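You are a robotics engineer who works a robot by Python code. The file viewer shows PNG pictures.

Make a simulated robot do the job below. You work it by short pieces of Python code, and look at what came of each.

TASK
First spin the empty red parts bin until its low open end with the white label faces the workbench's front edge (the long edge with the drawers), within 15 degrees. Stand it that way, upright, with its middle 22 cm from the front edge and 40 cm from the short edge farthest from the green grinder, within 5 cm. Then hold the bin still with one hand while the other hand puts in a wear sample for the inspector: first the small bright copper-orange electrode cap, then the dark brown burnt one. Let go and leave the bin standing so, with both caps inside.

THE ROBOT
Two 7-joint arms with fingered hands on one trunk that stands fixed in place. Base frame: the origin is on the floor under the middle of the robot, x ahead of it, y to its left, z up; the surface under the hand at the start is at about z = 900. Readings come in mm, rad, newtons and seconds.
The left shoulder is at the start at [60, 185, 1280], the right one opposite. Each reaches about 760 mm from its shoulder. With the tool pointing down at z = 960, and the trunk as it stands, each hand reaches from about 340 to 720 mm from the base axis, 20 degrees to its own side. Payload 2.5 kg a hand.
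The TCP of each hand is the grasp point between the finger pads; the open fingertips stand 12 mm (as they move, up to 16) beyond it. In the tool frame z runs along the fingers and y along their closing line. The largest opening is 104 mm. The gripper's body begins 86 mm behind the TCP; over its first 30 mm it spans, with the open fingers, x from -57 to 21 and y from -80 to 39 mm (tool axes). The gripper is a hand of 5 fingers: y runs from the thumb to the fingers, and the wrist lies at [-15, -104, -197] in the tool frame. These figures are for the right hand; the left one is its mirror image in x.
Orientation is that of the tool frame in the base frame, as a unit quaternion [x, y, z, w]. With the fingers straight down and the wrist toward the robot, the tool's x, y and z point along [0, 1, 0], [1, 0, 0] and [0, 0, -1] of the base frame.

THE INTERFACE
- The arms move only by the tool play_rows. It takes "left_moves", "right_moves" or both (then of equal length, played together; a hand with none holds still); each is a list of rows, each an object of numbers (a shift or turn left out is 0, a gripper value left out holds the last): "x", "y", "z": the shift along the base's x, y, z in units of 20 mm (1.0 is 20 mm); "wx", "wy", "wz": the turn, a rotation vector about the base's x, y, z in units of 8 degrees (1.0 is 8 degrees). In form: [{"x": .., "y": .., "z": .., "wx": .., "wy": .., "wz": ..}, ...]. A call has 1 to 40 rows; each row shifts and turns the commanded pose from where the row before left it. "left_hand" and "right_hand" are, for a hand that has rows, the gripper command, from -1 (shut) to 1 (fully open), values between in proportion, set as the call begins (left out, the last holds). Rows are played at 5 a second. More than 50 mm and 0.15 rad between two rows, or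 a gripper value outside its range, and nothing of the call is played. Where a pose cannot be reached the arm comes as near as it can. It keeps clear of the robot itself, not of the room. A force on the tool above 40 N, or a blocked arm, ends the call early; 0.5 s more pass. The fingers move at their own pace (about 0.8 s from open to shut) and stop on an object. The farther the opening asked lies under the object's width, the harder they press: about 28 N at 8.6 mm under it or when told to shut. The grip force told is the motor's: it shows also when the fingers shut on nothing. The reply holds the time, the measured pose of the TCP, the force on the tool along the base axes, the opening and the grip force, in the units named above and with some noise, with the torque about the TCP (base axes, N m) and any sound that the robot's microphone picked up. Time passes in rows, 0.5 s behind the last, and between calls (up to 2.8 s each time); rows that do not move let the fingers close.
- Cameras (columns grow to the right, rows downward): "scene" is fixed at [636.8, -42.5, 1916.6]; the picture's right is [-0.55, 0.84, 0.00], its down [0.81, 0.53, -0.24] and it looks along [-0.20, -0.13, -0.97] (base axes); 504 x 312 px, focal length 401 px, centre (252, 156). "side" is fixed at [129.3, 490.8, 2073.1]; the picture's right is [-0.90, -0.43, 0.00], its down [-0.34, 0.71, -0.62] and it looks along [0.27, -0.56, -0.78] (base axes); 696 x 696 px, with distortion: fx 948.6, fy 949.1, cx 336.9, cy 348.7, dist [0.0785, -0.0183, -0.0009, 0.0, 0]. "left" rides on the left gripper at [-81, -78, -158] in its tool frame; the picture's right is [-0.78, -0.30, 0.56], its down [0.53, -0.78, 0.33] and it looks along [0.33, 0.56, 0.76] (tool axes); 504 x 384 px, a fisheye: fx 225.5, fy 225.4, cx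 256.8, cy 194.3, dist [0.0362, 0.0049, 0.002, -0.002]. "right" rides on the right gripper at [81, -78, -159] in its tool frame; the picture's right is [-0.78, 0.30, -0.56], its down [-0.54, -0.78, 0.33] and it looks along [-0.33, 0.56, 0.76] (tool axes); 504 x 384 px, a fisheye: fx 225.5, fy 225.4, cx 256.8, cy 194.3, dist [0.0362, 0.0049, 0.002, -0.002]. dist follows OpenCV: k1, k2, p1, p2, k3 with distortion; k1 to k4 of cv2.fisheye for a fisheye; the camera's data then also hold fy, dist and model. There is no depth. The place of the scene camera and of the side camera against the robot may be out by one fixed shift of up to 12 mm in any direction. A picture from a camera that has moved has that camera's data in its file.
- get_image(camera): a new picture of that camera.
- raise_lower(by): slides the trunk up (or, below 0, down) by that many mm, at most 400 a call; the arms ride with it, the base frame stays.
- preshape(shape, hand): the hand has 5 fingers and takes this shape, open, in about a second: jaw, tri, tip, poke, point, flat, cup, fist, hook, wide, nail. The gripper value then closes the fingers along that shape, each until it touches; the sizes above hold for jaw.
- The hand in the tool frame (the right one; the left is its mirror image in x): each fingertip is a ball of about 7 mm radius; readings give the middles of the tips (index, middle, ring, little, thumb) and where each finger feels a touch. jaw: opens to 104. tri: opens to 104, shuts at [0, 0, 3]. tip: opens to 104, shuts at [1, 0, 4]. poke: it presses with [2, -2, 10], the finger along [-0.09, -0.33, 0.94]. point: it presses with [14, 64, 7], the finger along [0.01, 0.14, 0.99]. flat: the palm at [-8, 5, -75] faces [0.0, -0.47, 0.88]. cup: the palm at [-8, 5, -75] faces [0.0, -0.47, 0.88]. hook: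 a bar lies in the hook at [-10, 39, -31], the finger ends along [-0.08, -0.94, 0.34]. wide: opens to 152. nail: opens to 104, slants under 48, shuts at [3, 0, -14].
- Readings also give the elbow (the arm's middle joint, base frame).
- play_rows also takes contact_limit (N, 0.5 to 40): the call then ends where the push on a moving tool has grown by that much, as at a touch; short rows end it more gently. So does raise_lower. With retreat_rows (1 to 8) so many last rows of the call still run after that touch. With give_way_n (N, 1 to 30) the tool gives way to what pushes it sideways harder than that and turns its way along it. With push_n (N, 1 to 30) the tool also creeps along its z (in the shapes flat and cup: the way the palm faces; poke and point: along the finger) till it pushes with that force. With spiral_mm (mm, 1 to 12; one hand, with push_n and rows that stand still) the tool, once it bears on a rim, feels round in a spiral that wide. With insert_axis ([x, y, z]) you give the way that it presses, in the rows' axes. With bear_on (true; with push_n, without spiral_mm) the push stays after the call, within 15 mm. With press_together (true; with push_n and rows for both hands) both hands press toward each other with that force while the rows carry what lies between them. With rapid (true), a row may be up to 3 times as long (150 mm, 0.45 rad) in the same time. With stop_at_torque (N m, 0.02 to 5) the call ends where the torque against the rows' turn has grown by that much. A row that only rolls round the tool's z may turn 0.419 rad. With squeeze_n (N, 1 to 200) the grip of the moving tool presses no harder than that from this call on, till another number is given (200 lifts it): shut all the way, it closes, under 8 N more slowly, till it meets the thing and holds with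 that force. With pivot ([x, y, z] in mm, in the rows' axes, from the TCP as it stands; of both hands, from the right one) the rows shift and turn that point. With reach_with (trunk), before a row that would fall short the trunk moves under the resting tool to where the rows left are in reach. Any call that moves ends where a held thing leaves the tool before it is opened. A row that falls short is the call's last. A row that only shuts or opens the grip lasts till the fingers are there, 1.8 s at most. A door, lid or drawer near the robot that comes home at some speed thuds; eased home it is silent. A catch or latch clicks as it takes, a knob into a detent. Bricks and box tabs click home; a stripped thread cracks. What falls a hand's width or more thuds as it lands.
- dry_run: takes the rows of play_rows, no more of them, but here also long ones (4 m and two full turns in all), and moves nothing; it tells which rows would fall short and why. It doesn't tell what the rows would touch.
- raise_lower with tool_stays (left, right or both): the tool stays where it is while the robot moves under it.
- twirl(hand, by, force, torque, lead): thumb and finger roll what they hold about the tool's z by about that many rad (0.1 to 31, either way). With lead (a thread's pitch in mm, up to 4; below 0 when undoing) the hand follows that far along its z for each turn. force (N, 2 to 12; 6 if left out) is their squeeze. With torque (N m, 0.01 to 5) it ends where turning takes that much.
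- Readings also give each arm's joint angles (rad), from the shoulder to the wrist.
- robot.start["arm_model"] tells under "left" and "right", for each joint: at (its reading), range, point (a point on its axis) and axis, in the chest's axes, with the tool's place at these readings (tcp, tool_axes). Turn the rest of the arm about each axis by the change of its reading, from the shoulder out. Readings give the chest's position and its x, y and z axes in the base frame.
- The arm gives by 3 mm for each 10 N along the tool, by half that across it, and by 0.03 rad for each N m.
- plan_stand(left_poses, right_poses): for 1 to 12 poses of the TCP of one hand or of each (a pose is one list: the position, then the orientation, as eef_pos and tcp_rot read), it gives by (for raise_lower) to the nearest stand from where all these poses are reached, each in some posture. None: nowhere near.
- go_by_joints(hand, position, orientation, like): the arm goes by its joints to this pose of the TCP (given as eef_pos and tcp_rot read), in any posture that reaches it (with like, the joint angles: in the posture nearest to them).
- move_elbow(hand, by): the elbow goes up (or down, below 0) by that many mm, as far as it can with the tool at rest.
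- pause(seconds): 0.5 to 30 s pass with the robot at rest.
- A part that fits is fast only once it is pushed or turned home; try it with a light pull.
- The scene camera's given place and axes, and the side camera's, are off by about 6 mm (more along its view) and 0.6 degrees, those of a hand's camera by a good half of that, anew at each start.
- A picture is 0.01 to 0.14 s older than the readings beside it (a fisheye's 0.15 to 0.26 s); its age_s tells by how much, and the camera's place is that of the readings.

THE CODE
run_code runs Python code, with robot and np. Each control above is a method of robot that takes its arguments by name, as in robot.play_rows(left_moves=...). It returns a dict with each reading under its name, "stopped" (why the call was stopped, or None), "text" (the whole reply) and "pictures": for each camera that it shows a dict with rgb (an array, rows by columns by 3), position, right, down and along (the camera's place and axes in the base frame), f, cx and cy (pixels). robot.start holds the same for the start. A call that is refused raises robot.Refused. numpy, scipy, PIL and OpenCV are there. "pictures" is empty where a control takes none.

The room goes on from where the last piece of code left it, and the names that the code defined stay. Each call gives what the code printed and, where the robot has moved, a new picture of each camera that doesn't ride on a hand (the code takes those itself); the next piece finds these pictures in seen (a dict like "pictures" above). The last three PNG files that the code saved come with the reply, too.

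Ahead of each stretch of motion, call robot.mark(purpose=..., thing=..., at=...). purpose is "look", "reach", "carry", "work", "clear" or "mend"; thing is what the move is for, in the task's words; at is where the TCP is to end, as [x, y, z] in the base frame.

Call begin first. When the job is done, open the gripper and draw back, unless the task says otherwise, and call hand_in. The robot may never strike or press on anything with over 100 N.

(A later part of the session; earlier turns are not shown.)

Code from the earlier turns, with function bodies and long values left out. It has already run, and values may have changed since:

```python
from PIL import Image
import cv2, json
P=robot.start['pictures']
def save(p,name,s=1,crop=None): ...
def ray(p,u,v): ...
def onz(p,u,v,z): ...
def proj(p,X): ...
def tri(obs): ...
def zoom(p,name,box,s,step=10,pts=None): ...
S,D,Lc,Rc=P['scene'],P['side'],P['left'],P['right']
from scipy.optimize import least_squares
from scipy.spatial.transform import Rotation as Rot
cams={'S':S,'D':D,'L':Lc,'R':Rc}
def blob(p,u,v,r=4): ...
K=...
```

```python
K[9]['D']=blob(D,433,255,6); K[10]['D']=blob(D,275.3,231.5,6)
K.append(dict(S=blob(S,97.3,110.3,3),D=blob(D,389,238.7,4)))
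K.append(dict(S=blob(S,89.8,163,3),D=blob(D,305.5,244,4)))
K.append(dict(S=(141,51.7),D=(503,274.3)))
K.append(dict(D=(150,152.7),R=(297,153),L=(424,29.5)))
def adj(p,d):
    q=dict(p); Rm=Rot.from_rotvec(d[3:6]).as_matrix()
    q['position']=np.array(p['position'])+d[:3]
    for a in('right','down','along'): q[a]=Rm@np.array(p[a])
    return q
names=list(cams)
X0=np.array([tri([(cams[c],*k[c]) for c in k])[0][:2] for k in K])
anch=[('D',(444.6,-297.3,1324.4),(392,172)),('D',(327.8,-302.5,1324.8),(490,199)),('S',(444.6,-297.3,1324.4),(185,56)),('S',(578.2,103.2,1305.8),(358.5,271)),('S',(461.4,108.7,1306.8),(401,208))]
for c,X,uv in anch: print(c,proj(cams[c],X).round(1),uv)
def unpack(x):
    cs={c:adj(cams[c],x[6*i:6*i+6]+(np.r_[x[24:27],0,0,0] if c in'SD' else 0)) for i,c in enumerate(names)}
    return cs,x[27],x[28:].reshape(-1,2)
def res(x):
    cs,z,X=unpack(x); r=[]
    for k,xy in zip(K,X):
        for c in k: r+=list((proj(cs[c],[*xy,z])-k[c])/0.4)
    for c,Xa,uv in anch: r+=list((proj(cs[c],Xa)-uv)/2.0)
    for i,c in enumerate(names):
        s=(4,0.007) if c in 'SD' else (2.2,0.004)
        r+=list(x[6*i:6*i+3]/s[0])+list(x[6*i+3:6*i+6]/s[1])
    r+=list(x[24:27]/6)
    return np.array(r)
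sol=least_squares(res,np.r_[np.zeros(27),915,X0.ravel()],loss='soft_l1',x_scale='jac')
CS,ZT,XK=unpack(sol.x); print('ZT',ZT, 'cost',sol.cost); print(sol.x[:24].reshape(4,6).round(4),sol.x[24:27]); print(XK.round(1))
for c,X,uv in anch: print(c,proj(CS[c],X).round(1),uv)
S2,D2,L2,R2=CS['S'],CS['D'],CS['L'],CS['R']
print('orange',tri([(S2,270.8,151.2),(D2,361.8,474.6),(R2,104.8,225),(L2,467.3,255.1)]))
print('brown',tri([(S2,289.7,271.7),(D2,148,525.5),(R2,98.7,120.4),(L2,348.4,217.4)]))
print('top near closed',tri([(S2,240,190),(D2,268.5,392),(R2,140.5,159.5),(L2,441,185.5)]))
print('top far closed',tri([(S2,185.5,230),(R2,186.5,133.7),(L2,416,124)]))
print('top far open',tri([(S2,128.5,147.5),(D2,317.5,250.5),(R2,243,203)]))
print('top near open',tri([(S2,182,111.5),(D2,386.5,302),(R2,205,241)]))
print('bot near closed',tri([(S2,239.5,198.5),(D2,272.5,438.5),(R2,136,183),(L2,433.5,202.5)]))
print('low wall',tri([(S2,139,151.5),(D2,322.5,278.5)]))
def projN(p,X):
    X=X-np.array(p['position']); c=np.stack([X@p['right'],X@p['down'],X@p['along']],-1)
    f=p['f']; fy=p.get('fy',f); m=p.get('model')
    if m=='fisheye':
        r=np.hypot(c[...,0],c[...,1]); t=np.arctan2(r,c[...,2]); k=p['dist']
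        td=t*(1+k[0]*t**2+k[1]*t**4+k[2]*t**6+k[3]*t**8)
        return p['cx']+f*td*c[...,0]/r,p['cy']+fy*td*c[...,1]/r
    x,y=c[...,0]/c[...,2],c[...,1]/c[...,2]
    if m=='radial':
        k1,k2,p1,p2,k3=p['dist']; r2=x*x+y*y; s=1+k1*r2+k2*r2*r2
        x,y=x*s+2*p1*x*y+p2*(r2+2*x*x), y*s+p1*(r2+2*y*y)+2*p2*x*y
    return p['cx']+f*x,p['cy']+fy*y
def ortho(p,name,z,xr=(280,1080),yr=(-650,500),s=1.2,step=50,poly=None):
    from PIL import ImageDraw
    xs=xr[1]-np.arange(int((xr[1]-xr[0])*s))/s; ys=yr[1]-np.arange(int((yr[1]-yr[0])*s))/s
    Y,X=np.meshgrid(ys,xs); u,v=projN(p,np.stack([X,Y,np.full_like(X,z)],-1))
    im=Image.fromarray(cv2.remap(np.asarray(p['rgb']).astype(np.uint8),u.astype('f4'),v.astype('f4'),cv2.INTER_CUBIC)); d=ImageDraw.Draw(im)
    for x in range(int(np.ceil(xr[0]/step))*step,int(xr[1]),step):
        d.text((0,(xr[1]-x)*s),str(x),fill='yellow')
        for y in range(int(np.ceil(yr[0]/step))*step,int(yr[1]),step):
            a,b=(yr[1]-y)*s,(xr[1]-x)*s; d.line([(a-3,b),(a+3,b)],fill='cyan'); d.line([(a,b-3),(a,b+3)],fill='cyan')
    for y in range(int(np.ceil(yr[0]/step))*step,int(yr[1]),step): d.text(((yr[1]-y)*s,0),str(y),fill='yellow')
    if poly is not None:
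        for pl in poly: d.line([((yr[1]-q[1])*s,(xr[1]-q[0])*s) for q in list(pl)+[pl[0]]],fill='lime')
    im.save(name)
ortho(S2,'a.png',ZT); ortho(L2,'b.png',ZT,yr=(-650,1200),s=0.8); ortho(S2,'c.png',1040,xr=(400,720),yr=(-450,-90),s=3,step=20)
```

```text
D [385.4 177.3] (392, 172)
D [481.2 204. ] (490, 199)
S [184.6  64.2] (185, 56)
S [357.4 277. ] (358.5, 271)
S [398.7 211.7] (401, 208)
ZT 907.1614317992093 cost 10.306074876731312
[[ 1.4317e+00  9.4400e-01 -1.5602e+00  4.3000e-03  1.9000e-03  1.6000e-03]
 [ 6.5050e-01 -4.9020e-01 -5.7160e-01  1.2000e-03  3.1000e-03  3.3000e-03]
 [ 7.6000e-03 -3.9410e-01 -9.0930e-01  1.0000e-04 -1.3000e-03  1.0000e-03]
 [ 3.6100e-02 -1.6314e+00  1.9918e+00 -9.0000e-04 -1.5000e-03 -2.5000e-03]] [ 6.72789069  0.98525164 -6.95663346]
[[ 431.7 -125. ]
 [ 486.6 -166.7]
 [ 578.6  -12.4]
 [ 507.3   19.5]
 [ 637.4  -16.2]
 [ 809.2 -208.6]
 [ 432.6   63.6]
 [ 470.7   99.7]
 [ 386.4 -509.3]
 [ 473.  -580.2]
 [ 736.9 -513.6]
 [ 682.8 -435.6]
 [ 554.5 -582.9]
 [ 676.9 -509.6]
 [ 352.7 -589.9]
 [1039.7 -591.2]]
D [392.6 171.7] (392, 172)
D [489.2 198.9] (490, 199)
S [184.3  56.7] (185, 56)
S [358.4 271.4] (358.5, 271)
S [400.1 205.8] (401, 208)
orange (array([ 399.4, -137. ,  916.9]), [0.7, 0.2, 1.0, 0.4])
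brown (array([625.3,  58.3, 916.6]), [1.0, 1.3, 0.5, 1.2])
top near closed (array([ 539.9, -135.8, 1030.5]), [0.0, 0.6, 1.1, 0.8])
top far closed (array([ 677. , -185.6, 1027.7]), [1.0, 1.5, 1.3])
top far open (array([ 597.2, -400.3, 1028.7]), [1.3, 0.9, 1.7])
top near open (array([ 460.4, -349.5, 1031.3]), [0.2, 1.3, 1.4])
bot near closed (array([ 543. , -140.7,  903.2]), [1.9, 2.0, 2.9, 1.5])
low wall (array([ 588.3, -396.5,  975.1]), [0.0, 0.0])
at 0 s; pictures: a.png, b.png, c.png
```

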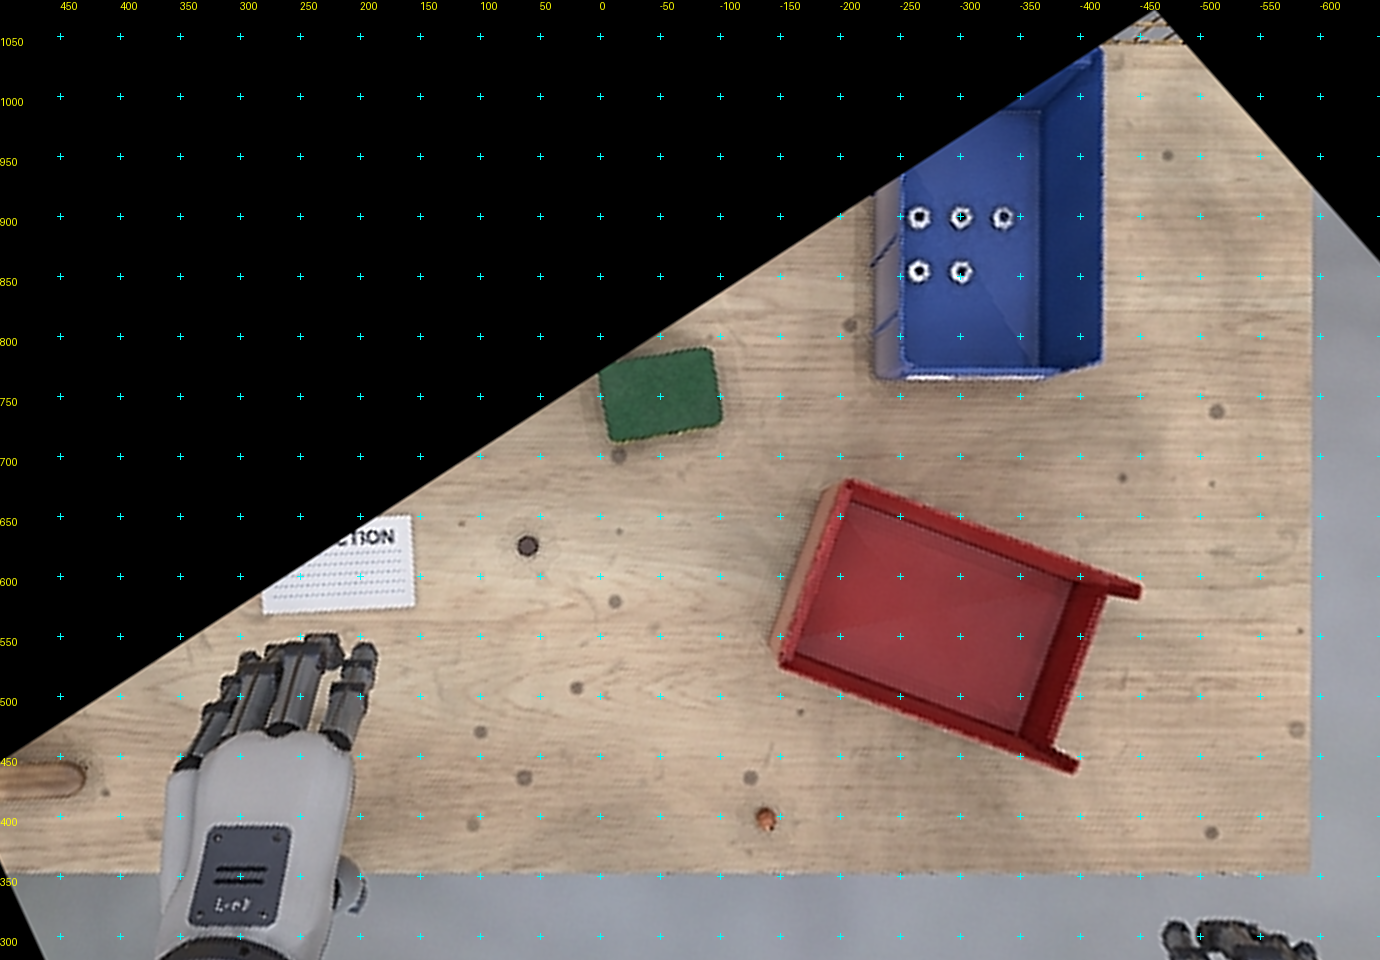

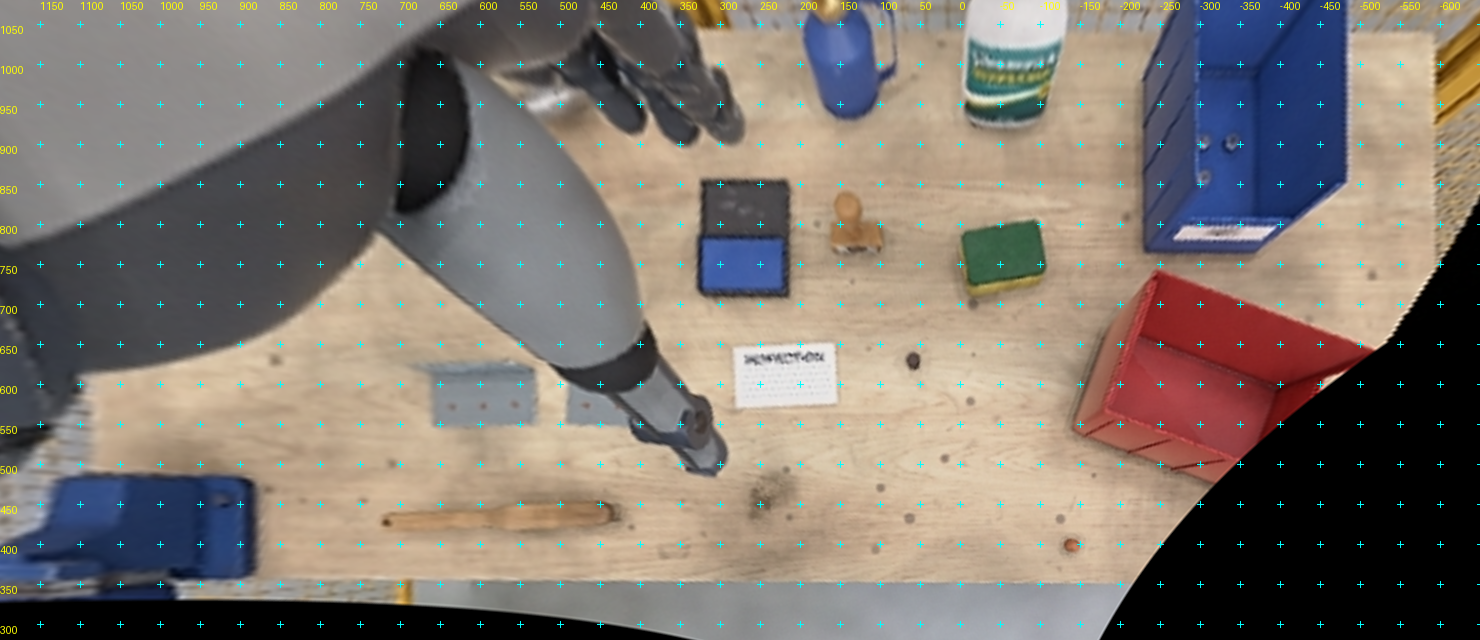

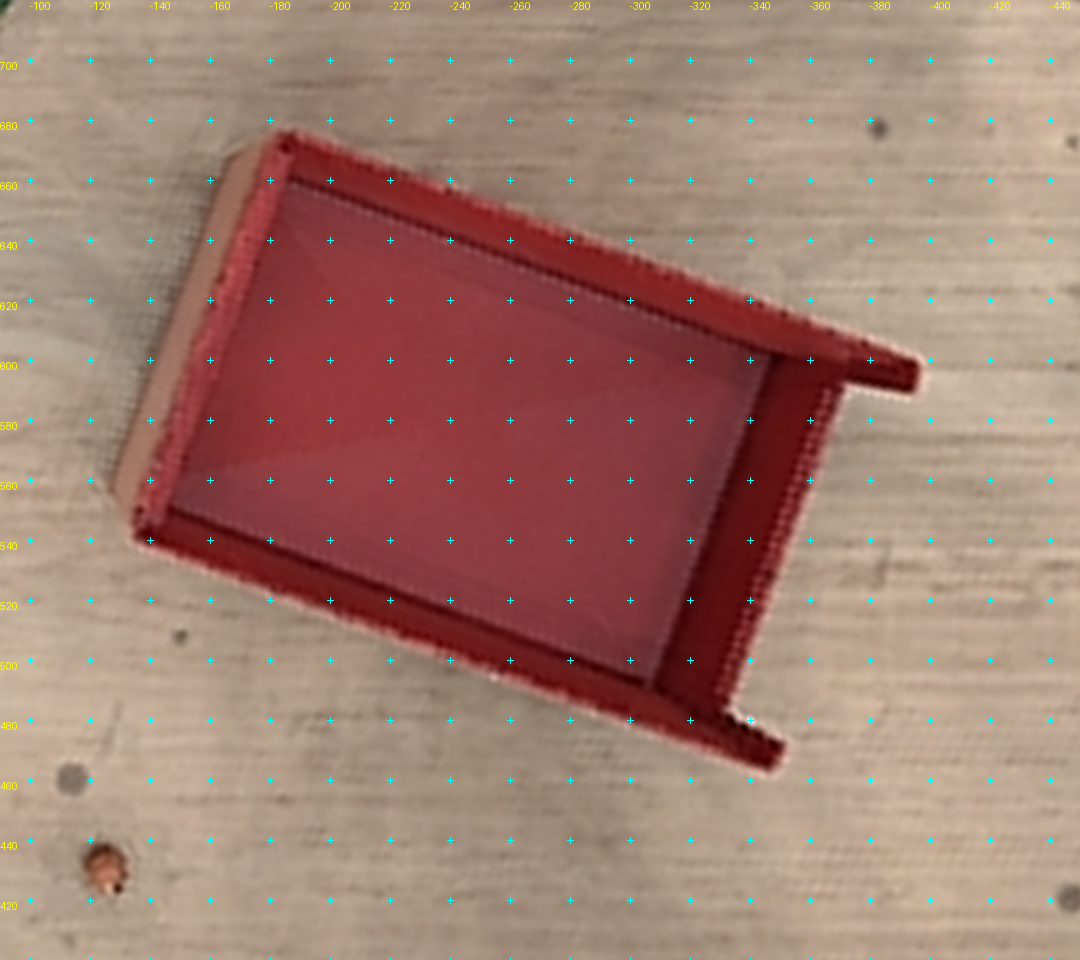

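```python
def Rz(a): return Rot.from_euler('z',a,degrees=True)
R0=Rot.from_quat([0.70710678,0.70710678,0,0])
def ori(yaw,t=0,r=0):
    # yaw: heading of tool y; t: lean of the wrist toward tool +x ; r: lean of wrist toward thumb side
    return Rz(yaw)*R0*Rot.from_euler('y',-t,degrees=True)*Rot.from_euler('x',-r,degrees=True)
print(ori(0,15,0).apply([0,0,-100]),ori(0,0,15).apply([0,0,-100]))
AM=robot.start['arm_model']
def fk(h,q):
    m=AM[h]; Rm=np.eye(3); t=np.zeros(3); pts=[]
    for i in range(7):
        a=np.array(m['axis'][i]); p=np.array(m['point'][i]); pts.append(Rm@p+t)
        Ri=Rot.from_rotvec(a/np.linalg.norm(a)*(q[i]-m['at'][i])).as_matrix()
        t=t+Rm@(p-Ri@p); Rm=Rm@Ri
    return Rm@np.array(m['tcp'])+t, Rm@np.array(m['tool_axes']).T, np.array(pts)
def ik(h,p,R,cz,q0=None):
    m=AM[h]; lo,hi=np.array(m['range']).T; q0=np.clip(m['at'] if q0 is None else q0,lo+.02,hi-.02)
    def f(q):
        a,b,_=fk(h,q); return np.r_[a+[0,0,cz]-p,200*(Rot.from_matrix(b)*R.inv()).as_rotvec(),1.0*(q-q0)]
    s=least_squares(f,q0,bounds=(lo+.01,hi-.01)); a,b,pts=fk(h,s.x)
    return s.x.round(2),np.abs(s.fun[:6]).max().round(1),(pts[3]+[0,0,cz]).round(),(pts[5]+[0,0,cz]).round()
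def pose(p,R): return list(map(float,p))+list(map(float,R.as_quat()))
Rp=[([526,-374,1060],ori(69.5,15)),([526,-374,948],ori(69.5,15)),([460,-188,948],ori(0,15)),([460,-188,1050],ori(0,15)),([560,-263,1005],ori(90,20)),([600,-263,1005],ori(90,30))]
Lp=[([399,-137,921],ori(-90,-20)),([399,-137,921],ori(-30,-10,10)),([399,-137,1010],ori(-30,-10,10)),([545,-175,925],ori(-20,0,0)),([545,-175,925],ori(-20,-10,5)),([545,-175,925],ori(-30,-15,0)),([625,58,921],ori(-20,0,0)),([625,58,921],ori(-20,-10,0))]
for cz in(1280,1180):
  for h,ps in(('right',Rp),('left',Lp)):
    q=None
    for p,Rr in ps:
        o=ik(h,np.array(p),Rr,cz,q); q=o[0]; print(cz,h,p,*o)
print(robot.plan_stand(right_poses=[pose(*a) for a in Rp])['text'])
print(robot.plan_stand(left_poses=[pose(*a) for a in Lp])['text'])
```

```text
[ 0.         25.88190451 96.59258263] [-25.88190451   0.          96.59258263]
1280 right [526, -374, 1060] [ 2.02  1.23 -2.56  1.68 -2.43  0.04 -2.99] 82.5 [ 159. -435. 1309.] [ 373. -378. 1172.]
1280 right [526, -374, 948] [ 1.26  0.6  -2.56  0.04 -2.84 -1.37 -2.1 ] 11.0 [ 274. -328. 1195.] [ 479. -478. 1137.]
1280 right [460, -188, 948] [ 1.16  0.33 -2.56  0.04 -2.85 -1.05 -0.94] 126.6 [ 290. -263. 1161.] [ 517. -352. 1069.]
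1280 right [460, -188, 1050] [ 1.37  0.4  -2.56  0.04 -2.85 -1.34 -0.87] 151.4 [ 304. -280. 1213.] [ 539. -386. 1172.]
1280 right [560, -263, 1005] [ 1.38  0.42 -2.56  0.04 -2.85 -1.5  -2.23] 21.0 [ 303. -286. 1217.] [ 536. -397. 1180.]
1280 right [600, -263, 1005] [ 1.39  0.39 -2.56  0.04 -2.84 -1.36 -2.33] 13.3 [ 306. -278. 1218.] [ 543. -382. 1181.]
1280 left [399, -137, 921] [ 0.97  0.2  -1.48  1.61  0.77 -0.85 -0.22] 0.0 [ 282.  220. 1128.] [ 346.  -33. 1112.]
1280 left [399, -137, 921] [ 0.6   0.02 -1.32  1.66 -0.12 -1.34  0.81] 0.0 [ 218.  170. 1060.] [ 272.  -82. 1097.]
1280 left [399, -137, 1010] [ 0.72 -0.04 -1.21  1.84  0.01 -1.6   0.71] 0.0 [ 243.  155. 1082.] [ 272.  -82. 1186.]
1280 left [545, -175, 925] [ 1.15 -0.39 -1.44  0.5   0.69 -0.85  0.77] 0.3 [ 282.   64. 1183.] [ 452. -125. 1122.]
1280 left [545, -175, 925] [ 1.14 -0.39 -1.57  0.61  0.49 -0.93  0.94] 2.7 [ 279.   63. 1178.] [ 422. -144. 1112.]
1280 left [545, -175, 925] [ 1.16 -0.39 -1.57  0.59  0.59 -0.91  0.69] 6.0 [ 282.   63. 1183.] [ 429. -142. 1119.]
1280 left [625, 58, 921] [ 1.14  0.22 -1.32  0.79  0.99 -0.76  0.29] 0.0 [ 306.  225. 1174.] [ 532.  108. 1118.]
1280 left [625, 58, 921] [ 1.16  0.19 -1.4   0.84  0.77 -0.83  0.46] 0.0 [ 308.  215. 1176.] [ 520.   75. 1118.]
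1180 right [526, -374, 1060] [ 2.38  1.19 -2.56  1.89 -2.16  0.5  -2.99] 97.5 [ 149. -432. 1249.] [ 374. -320. 1180.]
1180 right [526, -374, 948] [ 1.45  0.66 -2.56  0.04 -2.85 -1.56 -2.02] 30.6 [ 277. -342. 1137.] [ 479. -505. 1120.]
1180 right [460, -188, 948] [ 1.36  0.4  -2.56  0.04 -2.85 -1.33 -0.87] 151.0 [ 304. -280. 1112.] [ 539. -386. 1070.]
1180 right [460, -188, 1050] [ 1.59  0.43 -2.56  0.04 -2.85 -1.54 -0.78] 167.2 [ 310. -288. 1168.] [ 545. -402. 1180.]
1180 right [560, -263, 1005] [ 1.57  0.45 -2.56  0.04 -2.85 -1.67 -2.12] 36.7 [ 308. -293. 1163.] [ 540. -412. 1170.]
1180 right [600, -263, 1005] [ 1.57  0.42 -2.56  0.04 -2.85 -1.52 -2.22] 20.3 [ 311. -286. 1164.] [ 546. -398. 1172.]
1180 left [399, -137, 921] [ 1.09  0.2  -1.31  1.78  0.89 -1.12 -0.2 ] 0.0 [ 300.  219. 1059.] [ 346.  -33. 1111.]
1180 left [399, -137, 921] [ 0.83 -0.02 -1.27  1.85  0.1  -1.62  0.8 ] 0.0 [ 263.  160. 1002.] [ 272.  -82. 1097.]
1180 left [399, -137, 1010] [ 0.99 -0.12 -1.11  1.9   0.24 -1.84  0.73] 0.0 [ 287.  134. 1041.] [ 272.  -82. 1186.]
1180 left [545, -175, 925] [ 1.13 -0.36 -0.95  0.81  0.36 -1.23  0.62] 0.0 [ 289.   75. 1086.] [ 452. -125. 1122.]
1180 left [545, -175, 925] [ 1.13 -0.39 -1.07  0.84  0.22 -1.26  0.68] 0.0 [ 284.   67. 1084.] [ 425. -150. 1112.]
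1180 left [545, -175, 925] [ 1.29 -0.39 -1.3   0.72  0.56 -1.18  0.55] 0.0 [ 294.   64. 1117.] [ 436. -154. 1119.]
1180 left [625, 58, 921] [ 1.19  0.27 -1.03  1.02  0.86 -1.09  0.29] 0.0 [ 310.  241. 1091.] [ 532.  108. 1118.]
1180 left [625, 58, 921] [ 1.21  0.24 -1.12  1.06  0.7  -1.15  0.37] 0.0 [ 313.  231. 1095.] [ 520.   75. 1118.]
by: -100.0
by: None
at 0 s; pictures: scene, side
```

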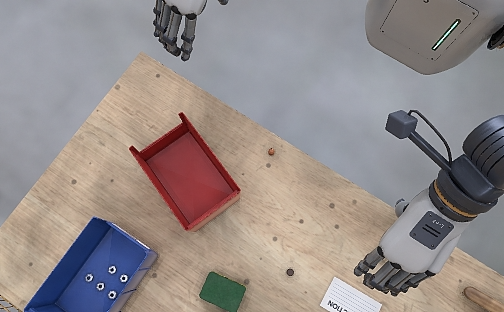

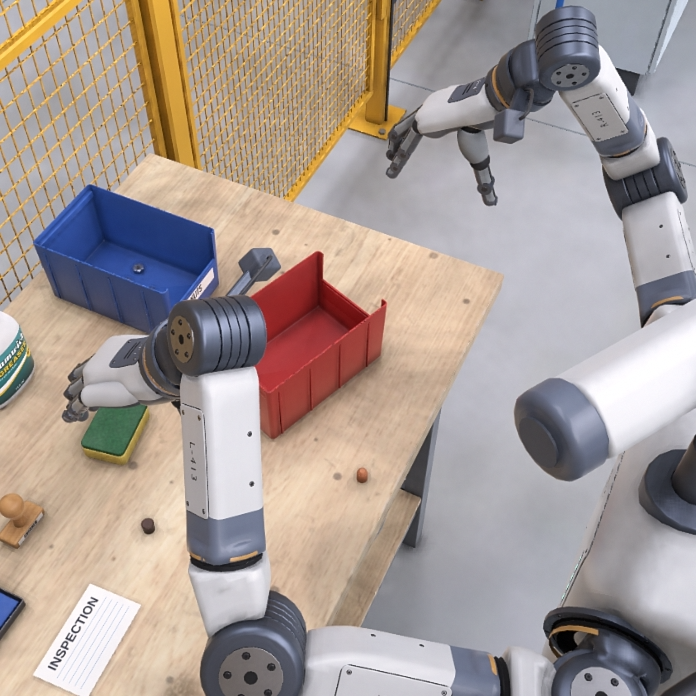

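```python
for cz in(1180,):
    q=np.array([1.3,.6,-1.0,1.2,1.0,-1.3,0.])
    for p,Rr in [([386.3,-303.3,1227],R0)]+Rp:
        o=ik('right',np.array(p),Rr,cz,q); q=o[0]; print(cz,p,*o)
def rows_to(p0,Ra,p1,Rb,n):
    d=(np.array(p1,float)-p0)/n/20; w=np.degrees((Rb*Ra.inv()).as_rotvec())/n/8
    return [dict(x=d[0],y=d[1],z=d[2],wx=w[0],wy=w[1],wz=w[2]) for _ in range(n)]
st=robot.start
p=np.array(st['right_eef_pos']); Ra=Rot.from_quat(st['right_tcp_rot']); rows=[]
for pp,Rr in Rp[:5]:
    pp=np.array(pp)+[0,0,100]
    rows+=rows_to(p,Ra,pp,Rr,5); p,Ra=pp,Rr
r=robot.dry_run(right_moves=rows); print(r['text'])
for a in Lp: print(a[0],robot.plan_stand(left_poses=[pose(*a)])['text'].split('\n')[0])
```

```text
1180 [386.3, -303.3, 1227] [ 1.72  1.16 -0.71  1.83  1.47 -2.    0.56] 0.0 [ 176. -427. 1212.] [ 282. -318. 1424.]
1180 [526, -374, 1060] [ 1.3   0.96 -0.67  0.98  1.61 -1.62 -1.33] 0.0 [ 223. -399. 1152.] [ 455. -459. 1254.]
1180 [526, -374, 948] [ 1.    0.98 -0.65  1.02  1.67 -1.38 -1.46] 0.0 [ 203. -403. 1106.] [ 455. -459. 1142.]
1180 [460, -188, 948] [ 0.62  0.54 -0.55  2.09  0.27 -1.88  0.51] 0.0 [ 212. -314.  997.] [ 356. -151. 1142.]
1180 [460, -188, 1050] [ 1.14  0.7  -0.78  2.07  0.72 -2.    0.74] 0.0 [ 261. -349. 1102.] [ 356. -151. 1244.]
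1180 [560, -263, 1005] [ 1.1   0.63 -0.37  1.02  1.35 -1.69 -1.56] 0.0 [ 267. -338. 1096.] [ 507. -367. 1195.]
1180 [600, -263, 1005] [ 1.11  0.59 -0.35  0.95  1.33 -1.54 -1.71] 0.0 [ 272. -331. 1095.] [ 514. -367. 1183.]
right hand would fall short: row 2, 3, 4, 5, 6, 7, 8, 9, 10, 11, 12, 13, 23, 24, 25 (row 2: joint 7 at its end (1 is at the shoulder); short by 32.0 mm and 0.175 rad; another posture of the arm reaches the last pose; with reach_with the robot looks for a place from which the rows are in reach)
right fingertips at the last pose, as now bent (base frame): [[555.0, -205.0, 1100.0], [571.0, -204.0, 1105.0], [585.0, -204.0, 1114.0], [593.0, -206.0, 1137.0], [560.0, -322.0, 1103.0]]
[399, -137, 921] by: 0.0
[399, -137, 921] by: 0.0
[399, -137, 1010] by: 0.0
[545, -175, 925] by: -100.0
[545, -175, 925] by: -100.0
[545, -175, 925] by: None
[625, 58, 921] by: -100.0
[625, 58, 921] by: -100.0
at 0 s; pictures: scene, side
```

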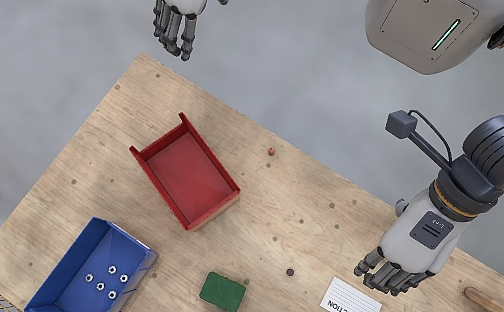

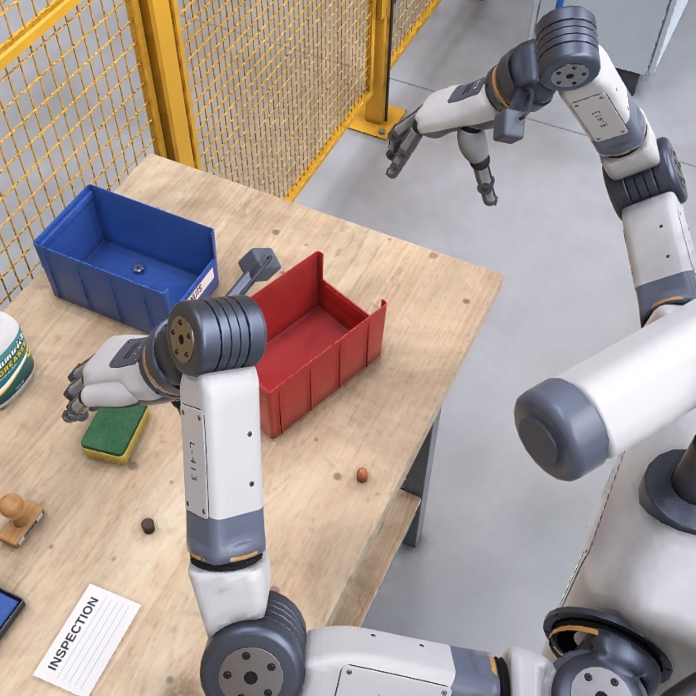

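```python
def margin(h,p,R,cz,q0):
    m=AM[h]; lo,hi=np.array(m['range']).T
    from scipy.optimize import minimize
    def con(x):
        a,b,_=fk(h,x[:7]); return np.r_[(a+[0,0,cz]-p)/200,(Rot.from_matrix(b)*R.inv()).as_rotvec()]
    s=minimize(lambda x:-x[7],np.r_[q0,0],constraints=[dict(type='eq',fun=con),dict(type='ineq',fun=lambda x:np.r_[x[:7]-lo-x[7],hi-x[:7]-x[7]])],method='SLSQP')
    return round(s.x[7],2),s.x[:7].round(2),(fk(h,s.x[:7])[2][3]+[0,0,cz]).round()
ql=[1.13,-0.36,-0.95,0.81,0.36,-1.23,0.62]
for cz in(1200,1170,1140):
    for p,o in [([535,-188,925],(-20,0,0)),([535,-188,925],(-30,0,0)),([535,-188,925],(-10,0,0)),([535,-188,925],(-20,-8,5)),([535,-188,1055],(-20,0,0)),([399,-137,921],(-90,-20,0)),([399,-137,921],(-50,-10,5)),([399,-137,1055],(-50,-10,5))]:
        print(cz,p,o,*margin('left',np.array(p),ori(*o),cz,ql))
    print(cz,'R',*margin('right',np.array([460,-188,948]),ori(0,15),cz,[0.62,0.54,-0.55,2.09,0.27,-1.88,0.51]))
    print(cz,'R',*margin('right',np.array([460,-188,1050]),ori(0,15),cz,[0.62,0.54,-0.55,2.09,0.27,-1.88,0.51]))
    print(cz,'R',*margin('right',np.array([620,-263,1005]),ori(90,25,8),cz,[1.11,0.59,-0.35,0.95,1.33,-1.54,-1.71]))
```

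```text
1200 [535, -188, 925] (-20, 0, 0) 0.09 [ 1.37 -0.32 -1.57  0.77  0.9  -1.03  0.9 ] [ 305.   82. 1150.]
1200 [535, -188, 925] (-30, 0, 0) 0.13 [ 1.37 -0.27 -1.57  0.79  1.   -0.94  0.69] [ 310.   94. 1150.]
1200 [535, -188, 925] (-10, 0, 0) 0.02 [ 1.37 -0.39 -1.57  0.69  0.83 -1.11  1.07] [ 298.   65. 1151.]
1200 [535, -188, 925] (-20, -8, 5) 0.05 [ 1.33 -0.35 -1.57  0.82  0.67 -1.11  0.97] [ 300.   74. 1141.]
1200 [535, -188, 1055] (-20, 0, 0) 0.1 [ 1.71 -0.3  -1.57  0.81  1.22 -1.18  0.85] [ 310.   86. 1234.]
1200 [399, -137, 921] (-90, -20, 0) 0.63 [ 1.27  0.23 -1.57  1.75  0.95 -0.9  -0.05] [ 316.  226. 1121.]
1200 [399, -137, 921] (-50, -10, 5) 0.55 [ 1.22  0.15 -1.57  1.82  0.57 -1.21  0.84] [ 313.  205. 1106.]
1200 [399, -137, 1055] (-50, -10, 5) 0.55 [ 1.74  0.15 -1.57  1.87  1.06 -1.2   0.92] [ 326.  204. 1245.]
1200 R 0.43 [ 1.15  0.88 -1.3   2.08  0.62 -1.57  1.04] [ 232. -381. 1128.]
1200 R 0.42 [ 1.72  0.9  -1.57  2.09  1.02 -1.58  1.08] [ 241. -385. 1227.]
1200 R -110622944561856.22 [ 1.47  0.41 -0.36  0.11  1.26 -1.53 -2.12] [ 311. -286. 1193.]
1170 [535, -188, 925] (-20, 0, 0) 0.1 [ 1.45 -0.3  -1.57  0.81  0.96 -1.07  0.91] [ 310.   86. 1139.]
1170 [535, -188, 925] (-30, 0, 0) 0.15 [ 1.45 -0.25 -1.57  0.83  1.07 -0.99  0.7 ] [ 315.   98. 1139.]
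1170 [535, -188, 925] (-10, 0, 0) 0.03 [ 1.44 -0.37 -1.57  0.74  0.9  -1.16  1.07] [ 303.   69. 1139.]
1170 [535, -188, 925] (-20, -8, 5) 0.07 [ 1.41 -0.33 -1.57  0.87  0.75 -1.16  0.97] [ 305.   78. 1131.]
1170 [535, -188, 1055] (-20, 0, 0) 0.08 [ 1.78 -0.32 -1.57  0.76  1.31 -1.2   0.8 ] [ 305.   81. 1223.]
1170 [399, -137, 921] (-90, -20, 0) 0.63 [ 1.37  0.23 -1.57  1.78  1.03 -0.92 -0.02] [ 322.  227. 1116.]
1170 [399, -137, 921] (-50, -10, 5) 0.55 [ 1.33  0.15 -1.57  1.85  0.67 -1.23  0.87] [ 322.  205. 1104.]
1170 [399, -137, 1055] (-50, -10, 5) 0.55 [ 1.85  0.15 -1.57  1.84  1.18 -1.17  0.9 ] [ 319.  205. 1246.]
1170 R 0.41 [ 1.3   0.9  -1.37  2.1   0.73 -1.59  1.06] [ 238. -384. 1125.]
1170 R 0.45 [ 1.91  0.89 -1.68  2.06  1.14 -1.55  1.07] [ 235. -382. 1230.]
1170 R -13801620217306.68 [ 1.51  0.43 -0.36  0.15  1.26 -1.6  -2.07] [ 309. -291. 1174.]
1140 [535, -188, 925] (-20, 0, 0) 0.11 [ 1.52 -0.29 -1.57  0.83  1.04 -1.11  0.9 ] [ 313.   88. 1128.]
1140 [535, -188, 925] (-30, 0, 0) 0.16 [ 1.53 -0.25 -1.57  0.86  1.13 -1.02  0.69] [ 317.  100. 1128.]
1140 [535, -188, 925] (-10, 0, 0) 0.04 [ 1.52 -0.36 -1.57  0.77  0.97 -1.2   1.07] [ 305.   71. 1128.]
1140 [535, -188, 925] (-20, -8, 5) 0.08 [ 1.49 -0.32 -1.57  0.89  0.83 -1.19  0.96] [ 309.   80. 1121.]
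1140 [535, -188, 1055] (-20, 0, 0) 0.05 [ 1.86 -0.35 -1.57  0.68  1.39 -1.22  0.74] [ 297.   74. 1210.]
1140 [399, -137, 921] (-90, -20, 0) 0.63 [ 1.47  0.23 -1.57  1.8   1.12 -0.93  0.  ] [ 326.  227. 1113.]
1140 [399, -137, 921] (-50, -10, 5) 0.55 [ 1.44  0.15 -1.57  1.87  0.77 -1.24  0.9 ] [ 328.  204. 1105.]
1140 [399, -137, 1055] (-50, -10, 5) 0.55 [ 1.96  0.15 -1.57  1.8   1.3  -1.15  0.87] [ 310.  205. 1243.]
1140 R 0.41 [ 1.48  0.91 -1.46  2.11  0.86 -1.59  1.08] [ 242. -385. 1126.]
1140 R 0.49 [ 2.11  0.86 -1.8   2.02  1.27 -1.51  1.05] [ 226. -378. 1233.]
1140 R -114004906190173.0 [ 1.59  0.42 -0.61  0.13  1.48 -1.6  -2.02] [ 311. -285. 1161.]
at 0 s; pictures: none, as the robot has not moved
```

```python
def show(r,h=None):
    print('stopped:',r['stopped'])
    for k in r:
        if k in('pictures','text','stopped','arm_model','chest axes'): continue
        if h is None or k.startswith(h) or not k.startswith(('left','right')): print(' ',k,np.round(r[k],3).tolist() if not isinstance(r[k],(str,dict,type(None))) else r[k])
robot.mark(purpose='reach',thing='red parts bin',at=[526,-374,948])
try:
    r=robot.go_by_joints(hand='right',position=[526,-374,1165],orientation=list(ori(69.5,15).as_quat()),like=[1.3,0.96,-0.67,0.98,1.61,-1.62,-1.33])
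    print(r['text'])
except robot.Refused as e: print('refused',e)
```

```text
time_s: 7.4
left_eef_pos: [520.1, 109.1, 1308.3]
left_tcp_rot: [0.707, 0.707, 0.0, 0.0]
left_ft_force: [0.7, -0.1, -0.1]
left_torque: [0.02, -0.03, -0.02]
left_width: 103.4
left_grasp_force: 0.0
left_shape: jaw
left_fingertips: [[-5.8, 58.2, 2.6], [10.8, 59.0, 4.2], [28.5, 61.0, 0.3], [42.7, 56.7, -19.0], [-0.3, -58.6, 1.6]]
left_joint angles: [1.667, 0.36, -0.764, 1.414, 0.911, -1.988, 0.693]
left_elbow: [317.5, 267.7, 1312.2]
right_eef_pos: [525.6, -375.6, 1166.9]
right_tcp_rot: [0.176, 0.976, -0.025, 0.128]
right_ft_force: [-0.5, 0.6, 0.3]
right_torque: [-0.02, -0.02, 0.01]
right_width: 103.5
right_grasp_force: 0.1
right_shape: jaw
right_fingertips: [[6.0, 58.3, 2.5], [-10.3, 58.4, 4.1], [-27.7, 58.7, 0.0], [-43.4, 57.0, -19.4], [0.8, -58.5, 2.1]]
right_joint angles: [1.375, 0.97, -0.756, 0.962, 1.651, -1.621, -1.321]
right_elbow: [219.9, -400.2, 1253.8]
trunk travel left (down, up): [-675.0, 265.0]
chest position: [0.2, -0.1, 1273.1]
chest axes: [[1.0, 0.0, -0.0001], [0.0, 1.0, -0.0001], [0.0001, 0.0001, 1.0]]
at 7 s; pictures: scene, side
```

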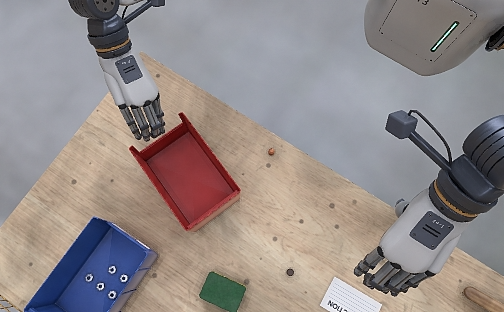

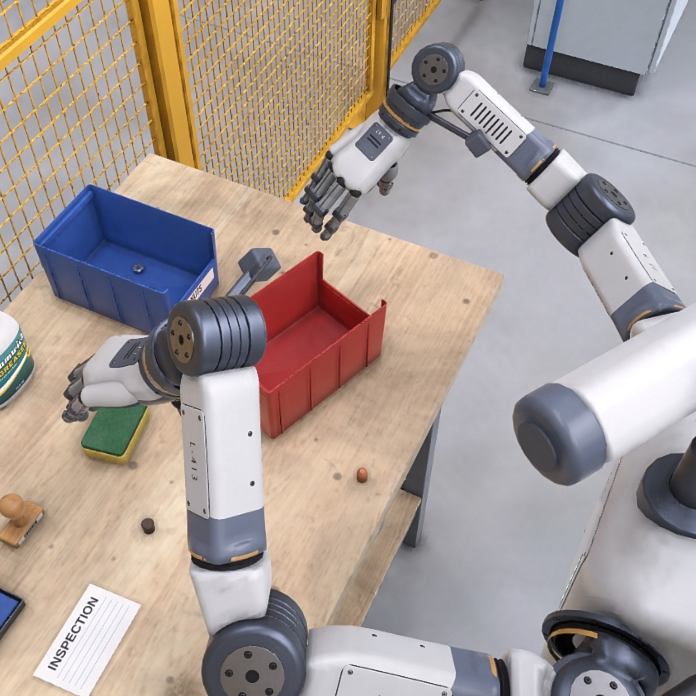

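```python
def img(c):
    r=robot.get_image(camera=c); return r['pictures'][c]
Ra1=img('right')
r=robot.raise_lower(by=-100); show(r)
Ra2=img('right'); La2=img('left')
binT=[(540,-135.8,1030),(677,-185.6,1030),(597.2,-400.3,1030),(460.4,-349.5,1030),(588.3,-396.5,975),(469,-352,975)]
zoom(Ra2,'a.png',(0,0,504,384),3,20,pts=binT+[(*k,ZT) for k in XK]); save(La2,'b.png',2)
```

```text
stopped: None
  time_s 9.3
  left_eef_pos [520.2, 109.8, 1209.7]
  left_tcp_rot [0.707, 0.707, 0.0, 0.0]
  left_ft_force [0.0, -1.1, 0.3]
  left_torque [-0.01, -0.03, -0.01]
  left_width 103.4
  left_grasp_force 0.0
  left_shape jaw
  left_fingertips [[-5.8, 58.2, 2.6], [10.8, 59.0, 4.2], [28.5, 61.0, 0.3], [42.7, 56.7, -19.0], [-0.3, -58.6, 1.6]]
  left_joint angles [1.665, 0.363, -0.768, 1.417, 0.915, -1.984, 0.696]
  left_elbow [315.5, 269.0, 1214.8]
  right_eef_pos [526.1, -375.0, 1065.6]
  right_tcp_rot [0.176, 0.976, -0.026, 0.129]
  right_ft_force [0.1, -0.3, -0.3]
  right_torque [0.03, -0.02, 0.07]
  right_width 103.5
  right_grasp_force 0.1
  right_shape jaw
  right_fingertips [[6.0, 58.3, 2.5], [-10.3, 58.4, 4.1], [-27.7, 58.7, 0.0], [-43.4, 57.0, -19.4], [0.8, -58.5, 2.1]]
  right_joint angles [1.37, 0.974, -0.759, 0.965, 1.653, -1.616, -1.325]
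  right_elbow [222.2, -400.1, 1156.7]
  trunk travel left (down, up) [-569.0, 371.0]
  chest position [-0.6, 0.3, 1176.7]
at 9 s; pictures: scene, side, a.png, b.png
```

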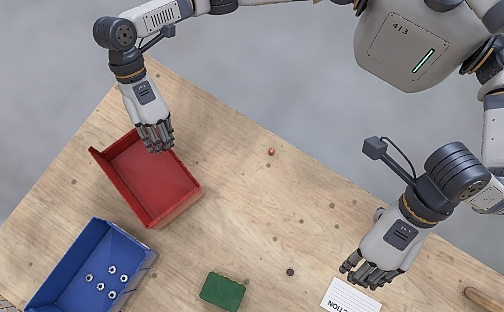

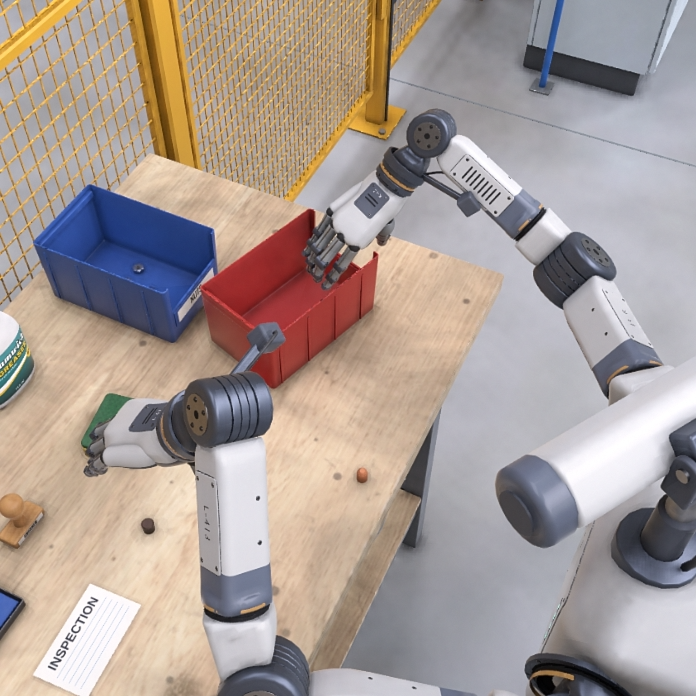

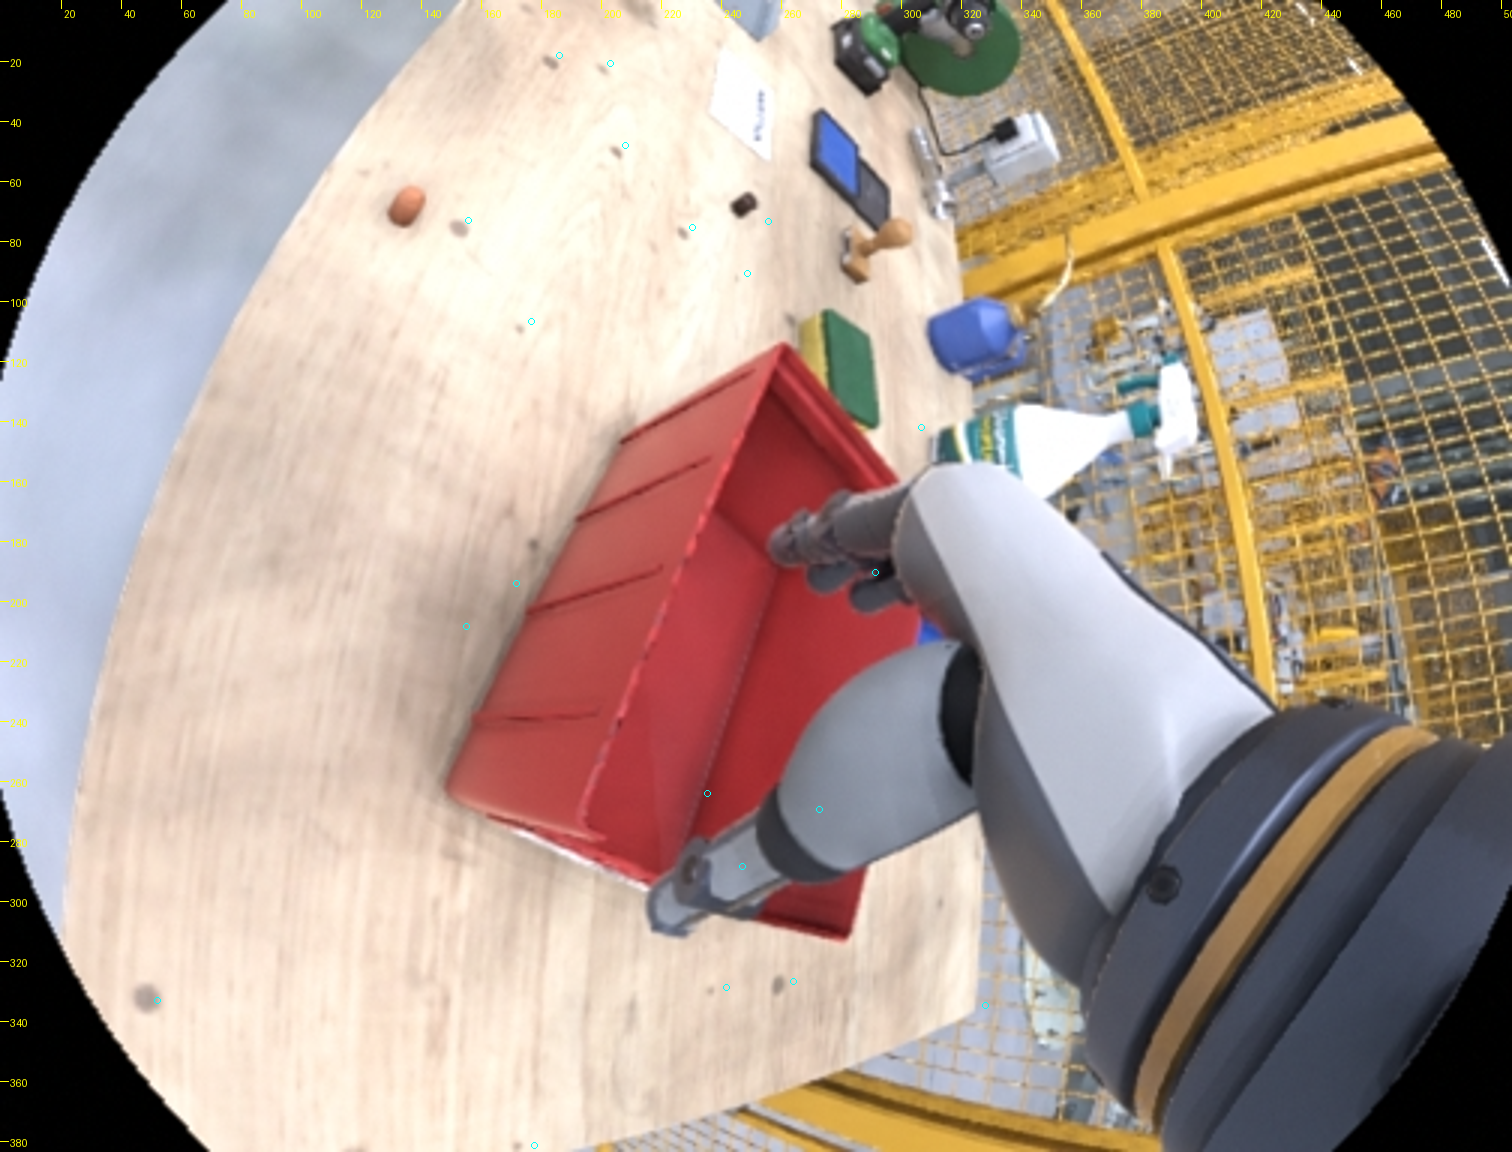

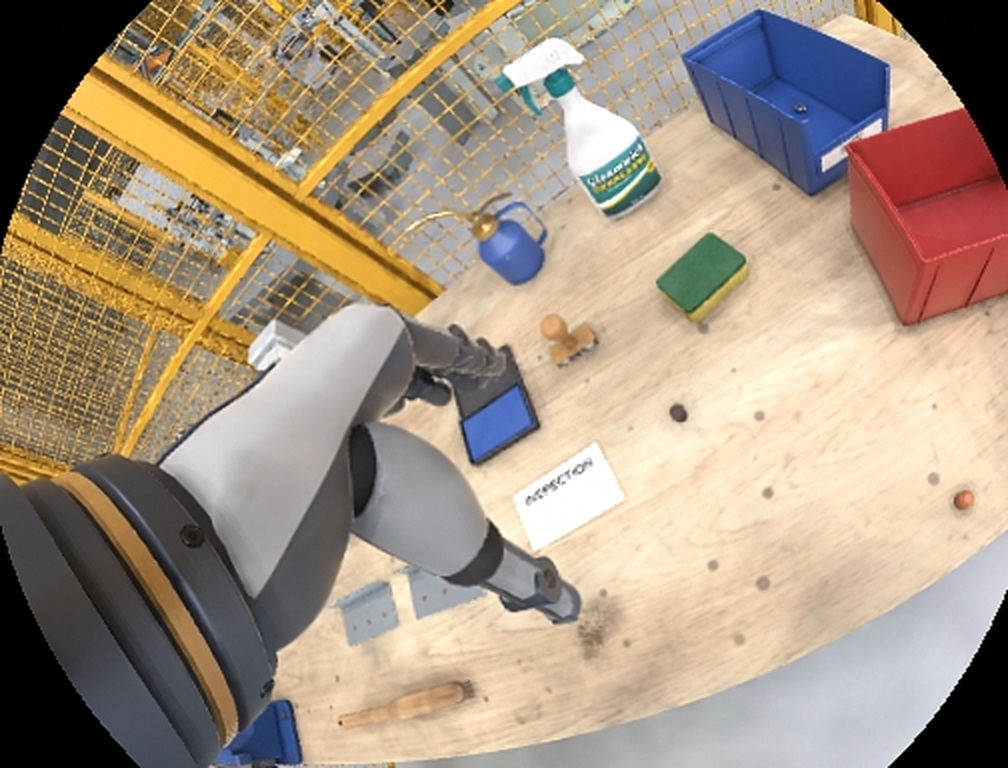

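```python
def fix(p,c):
    q=dict(CS[c]); q['rgb']=p['rgb']; return q
Sn=fix(img('scene'),'S'); Dn=fix(img('side'),'D')
ortho(Sn,'a.png',1030,xr=(440,800),yr=(-540,-140),s=3,step=20)
zoom(Dn,'b.png',(180,190,420,400),5)
ortho(Sn,'c.png',ZT,xr=(320,1060),yr=(-650,150),s=1.5)
```

```text
at 9 s; pictures: a.png, b.png, c.png
```

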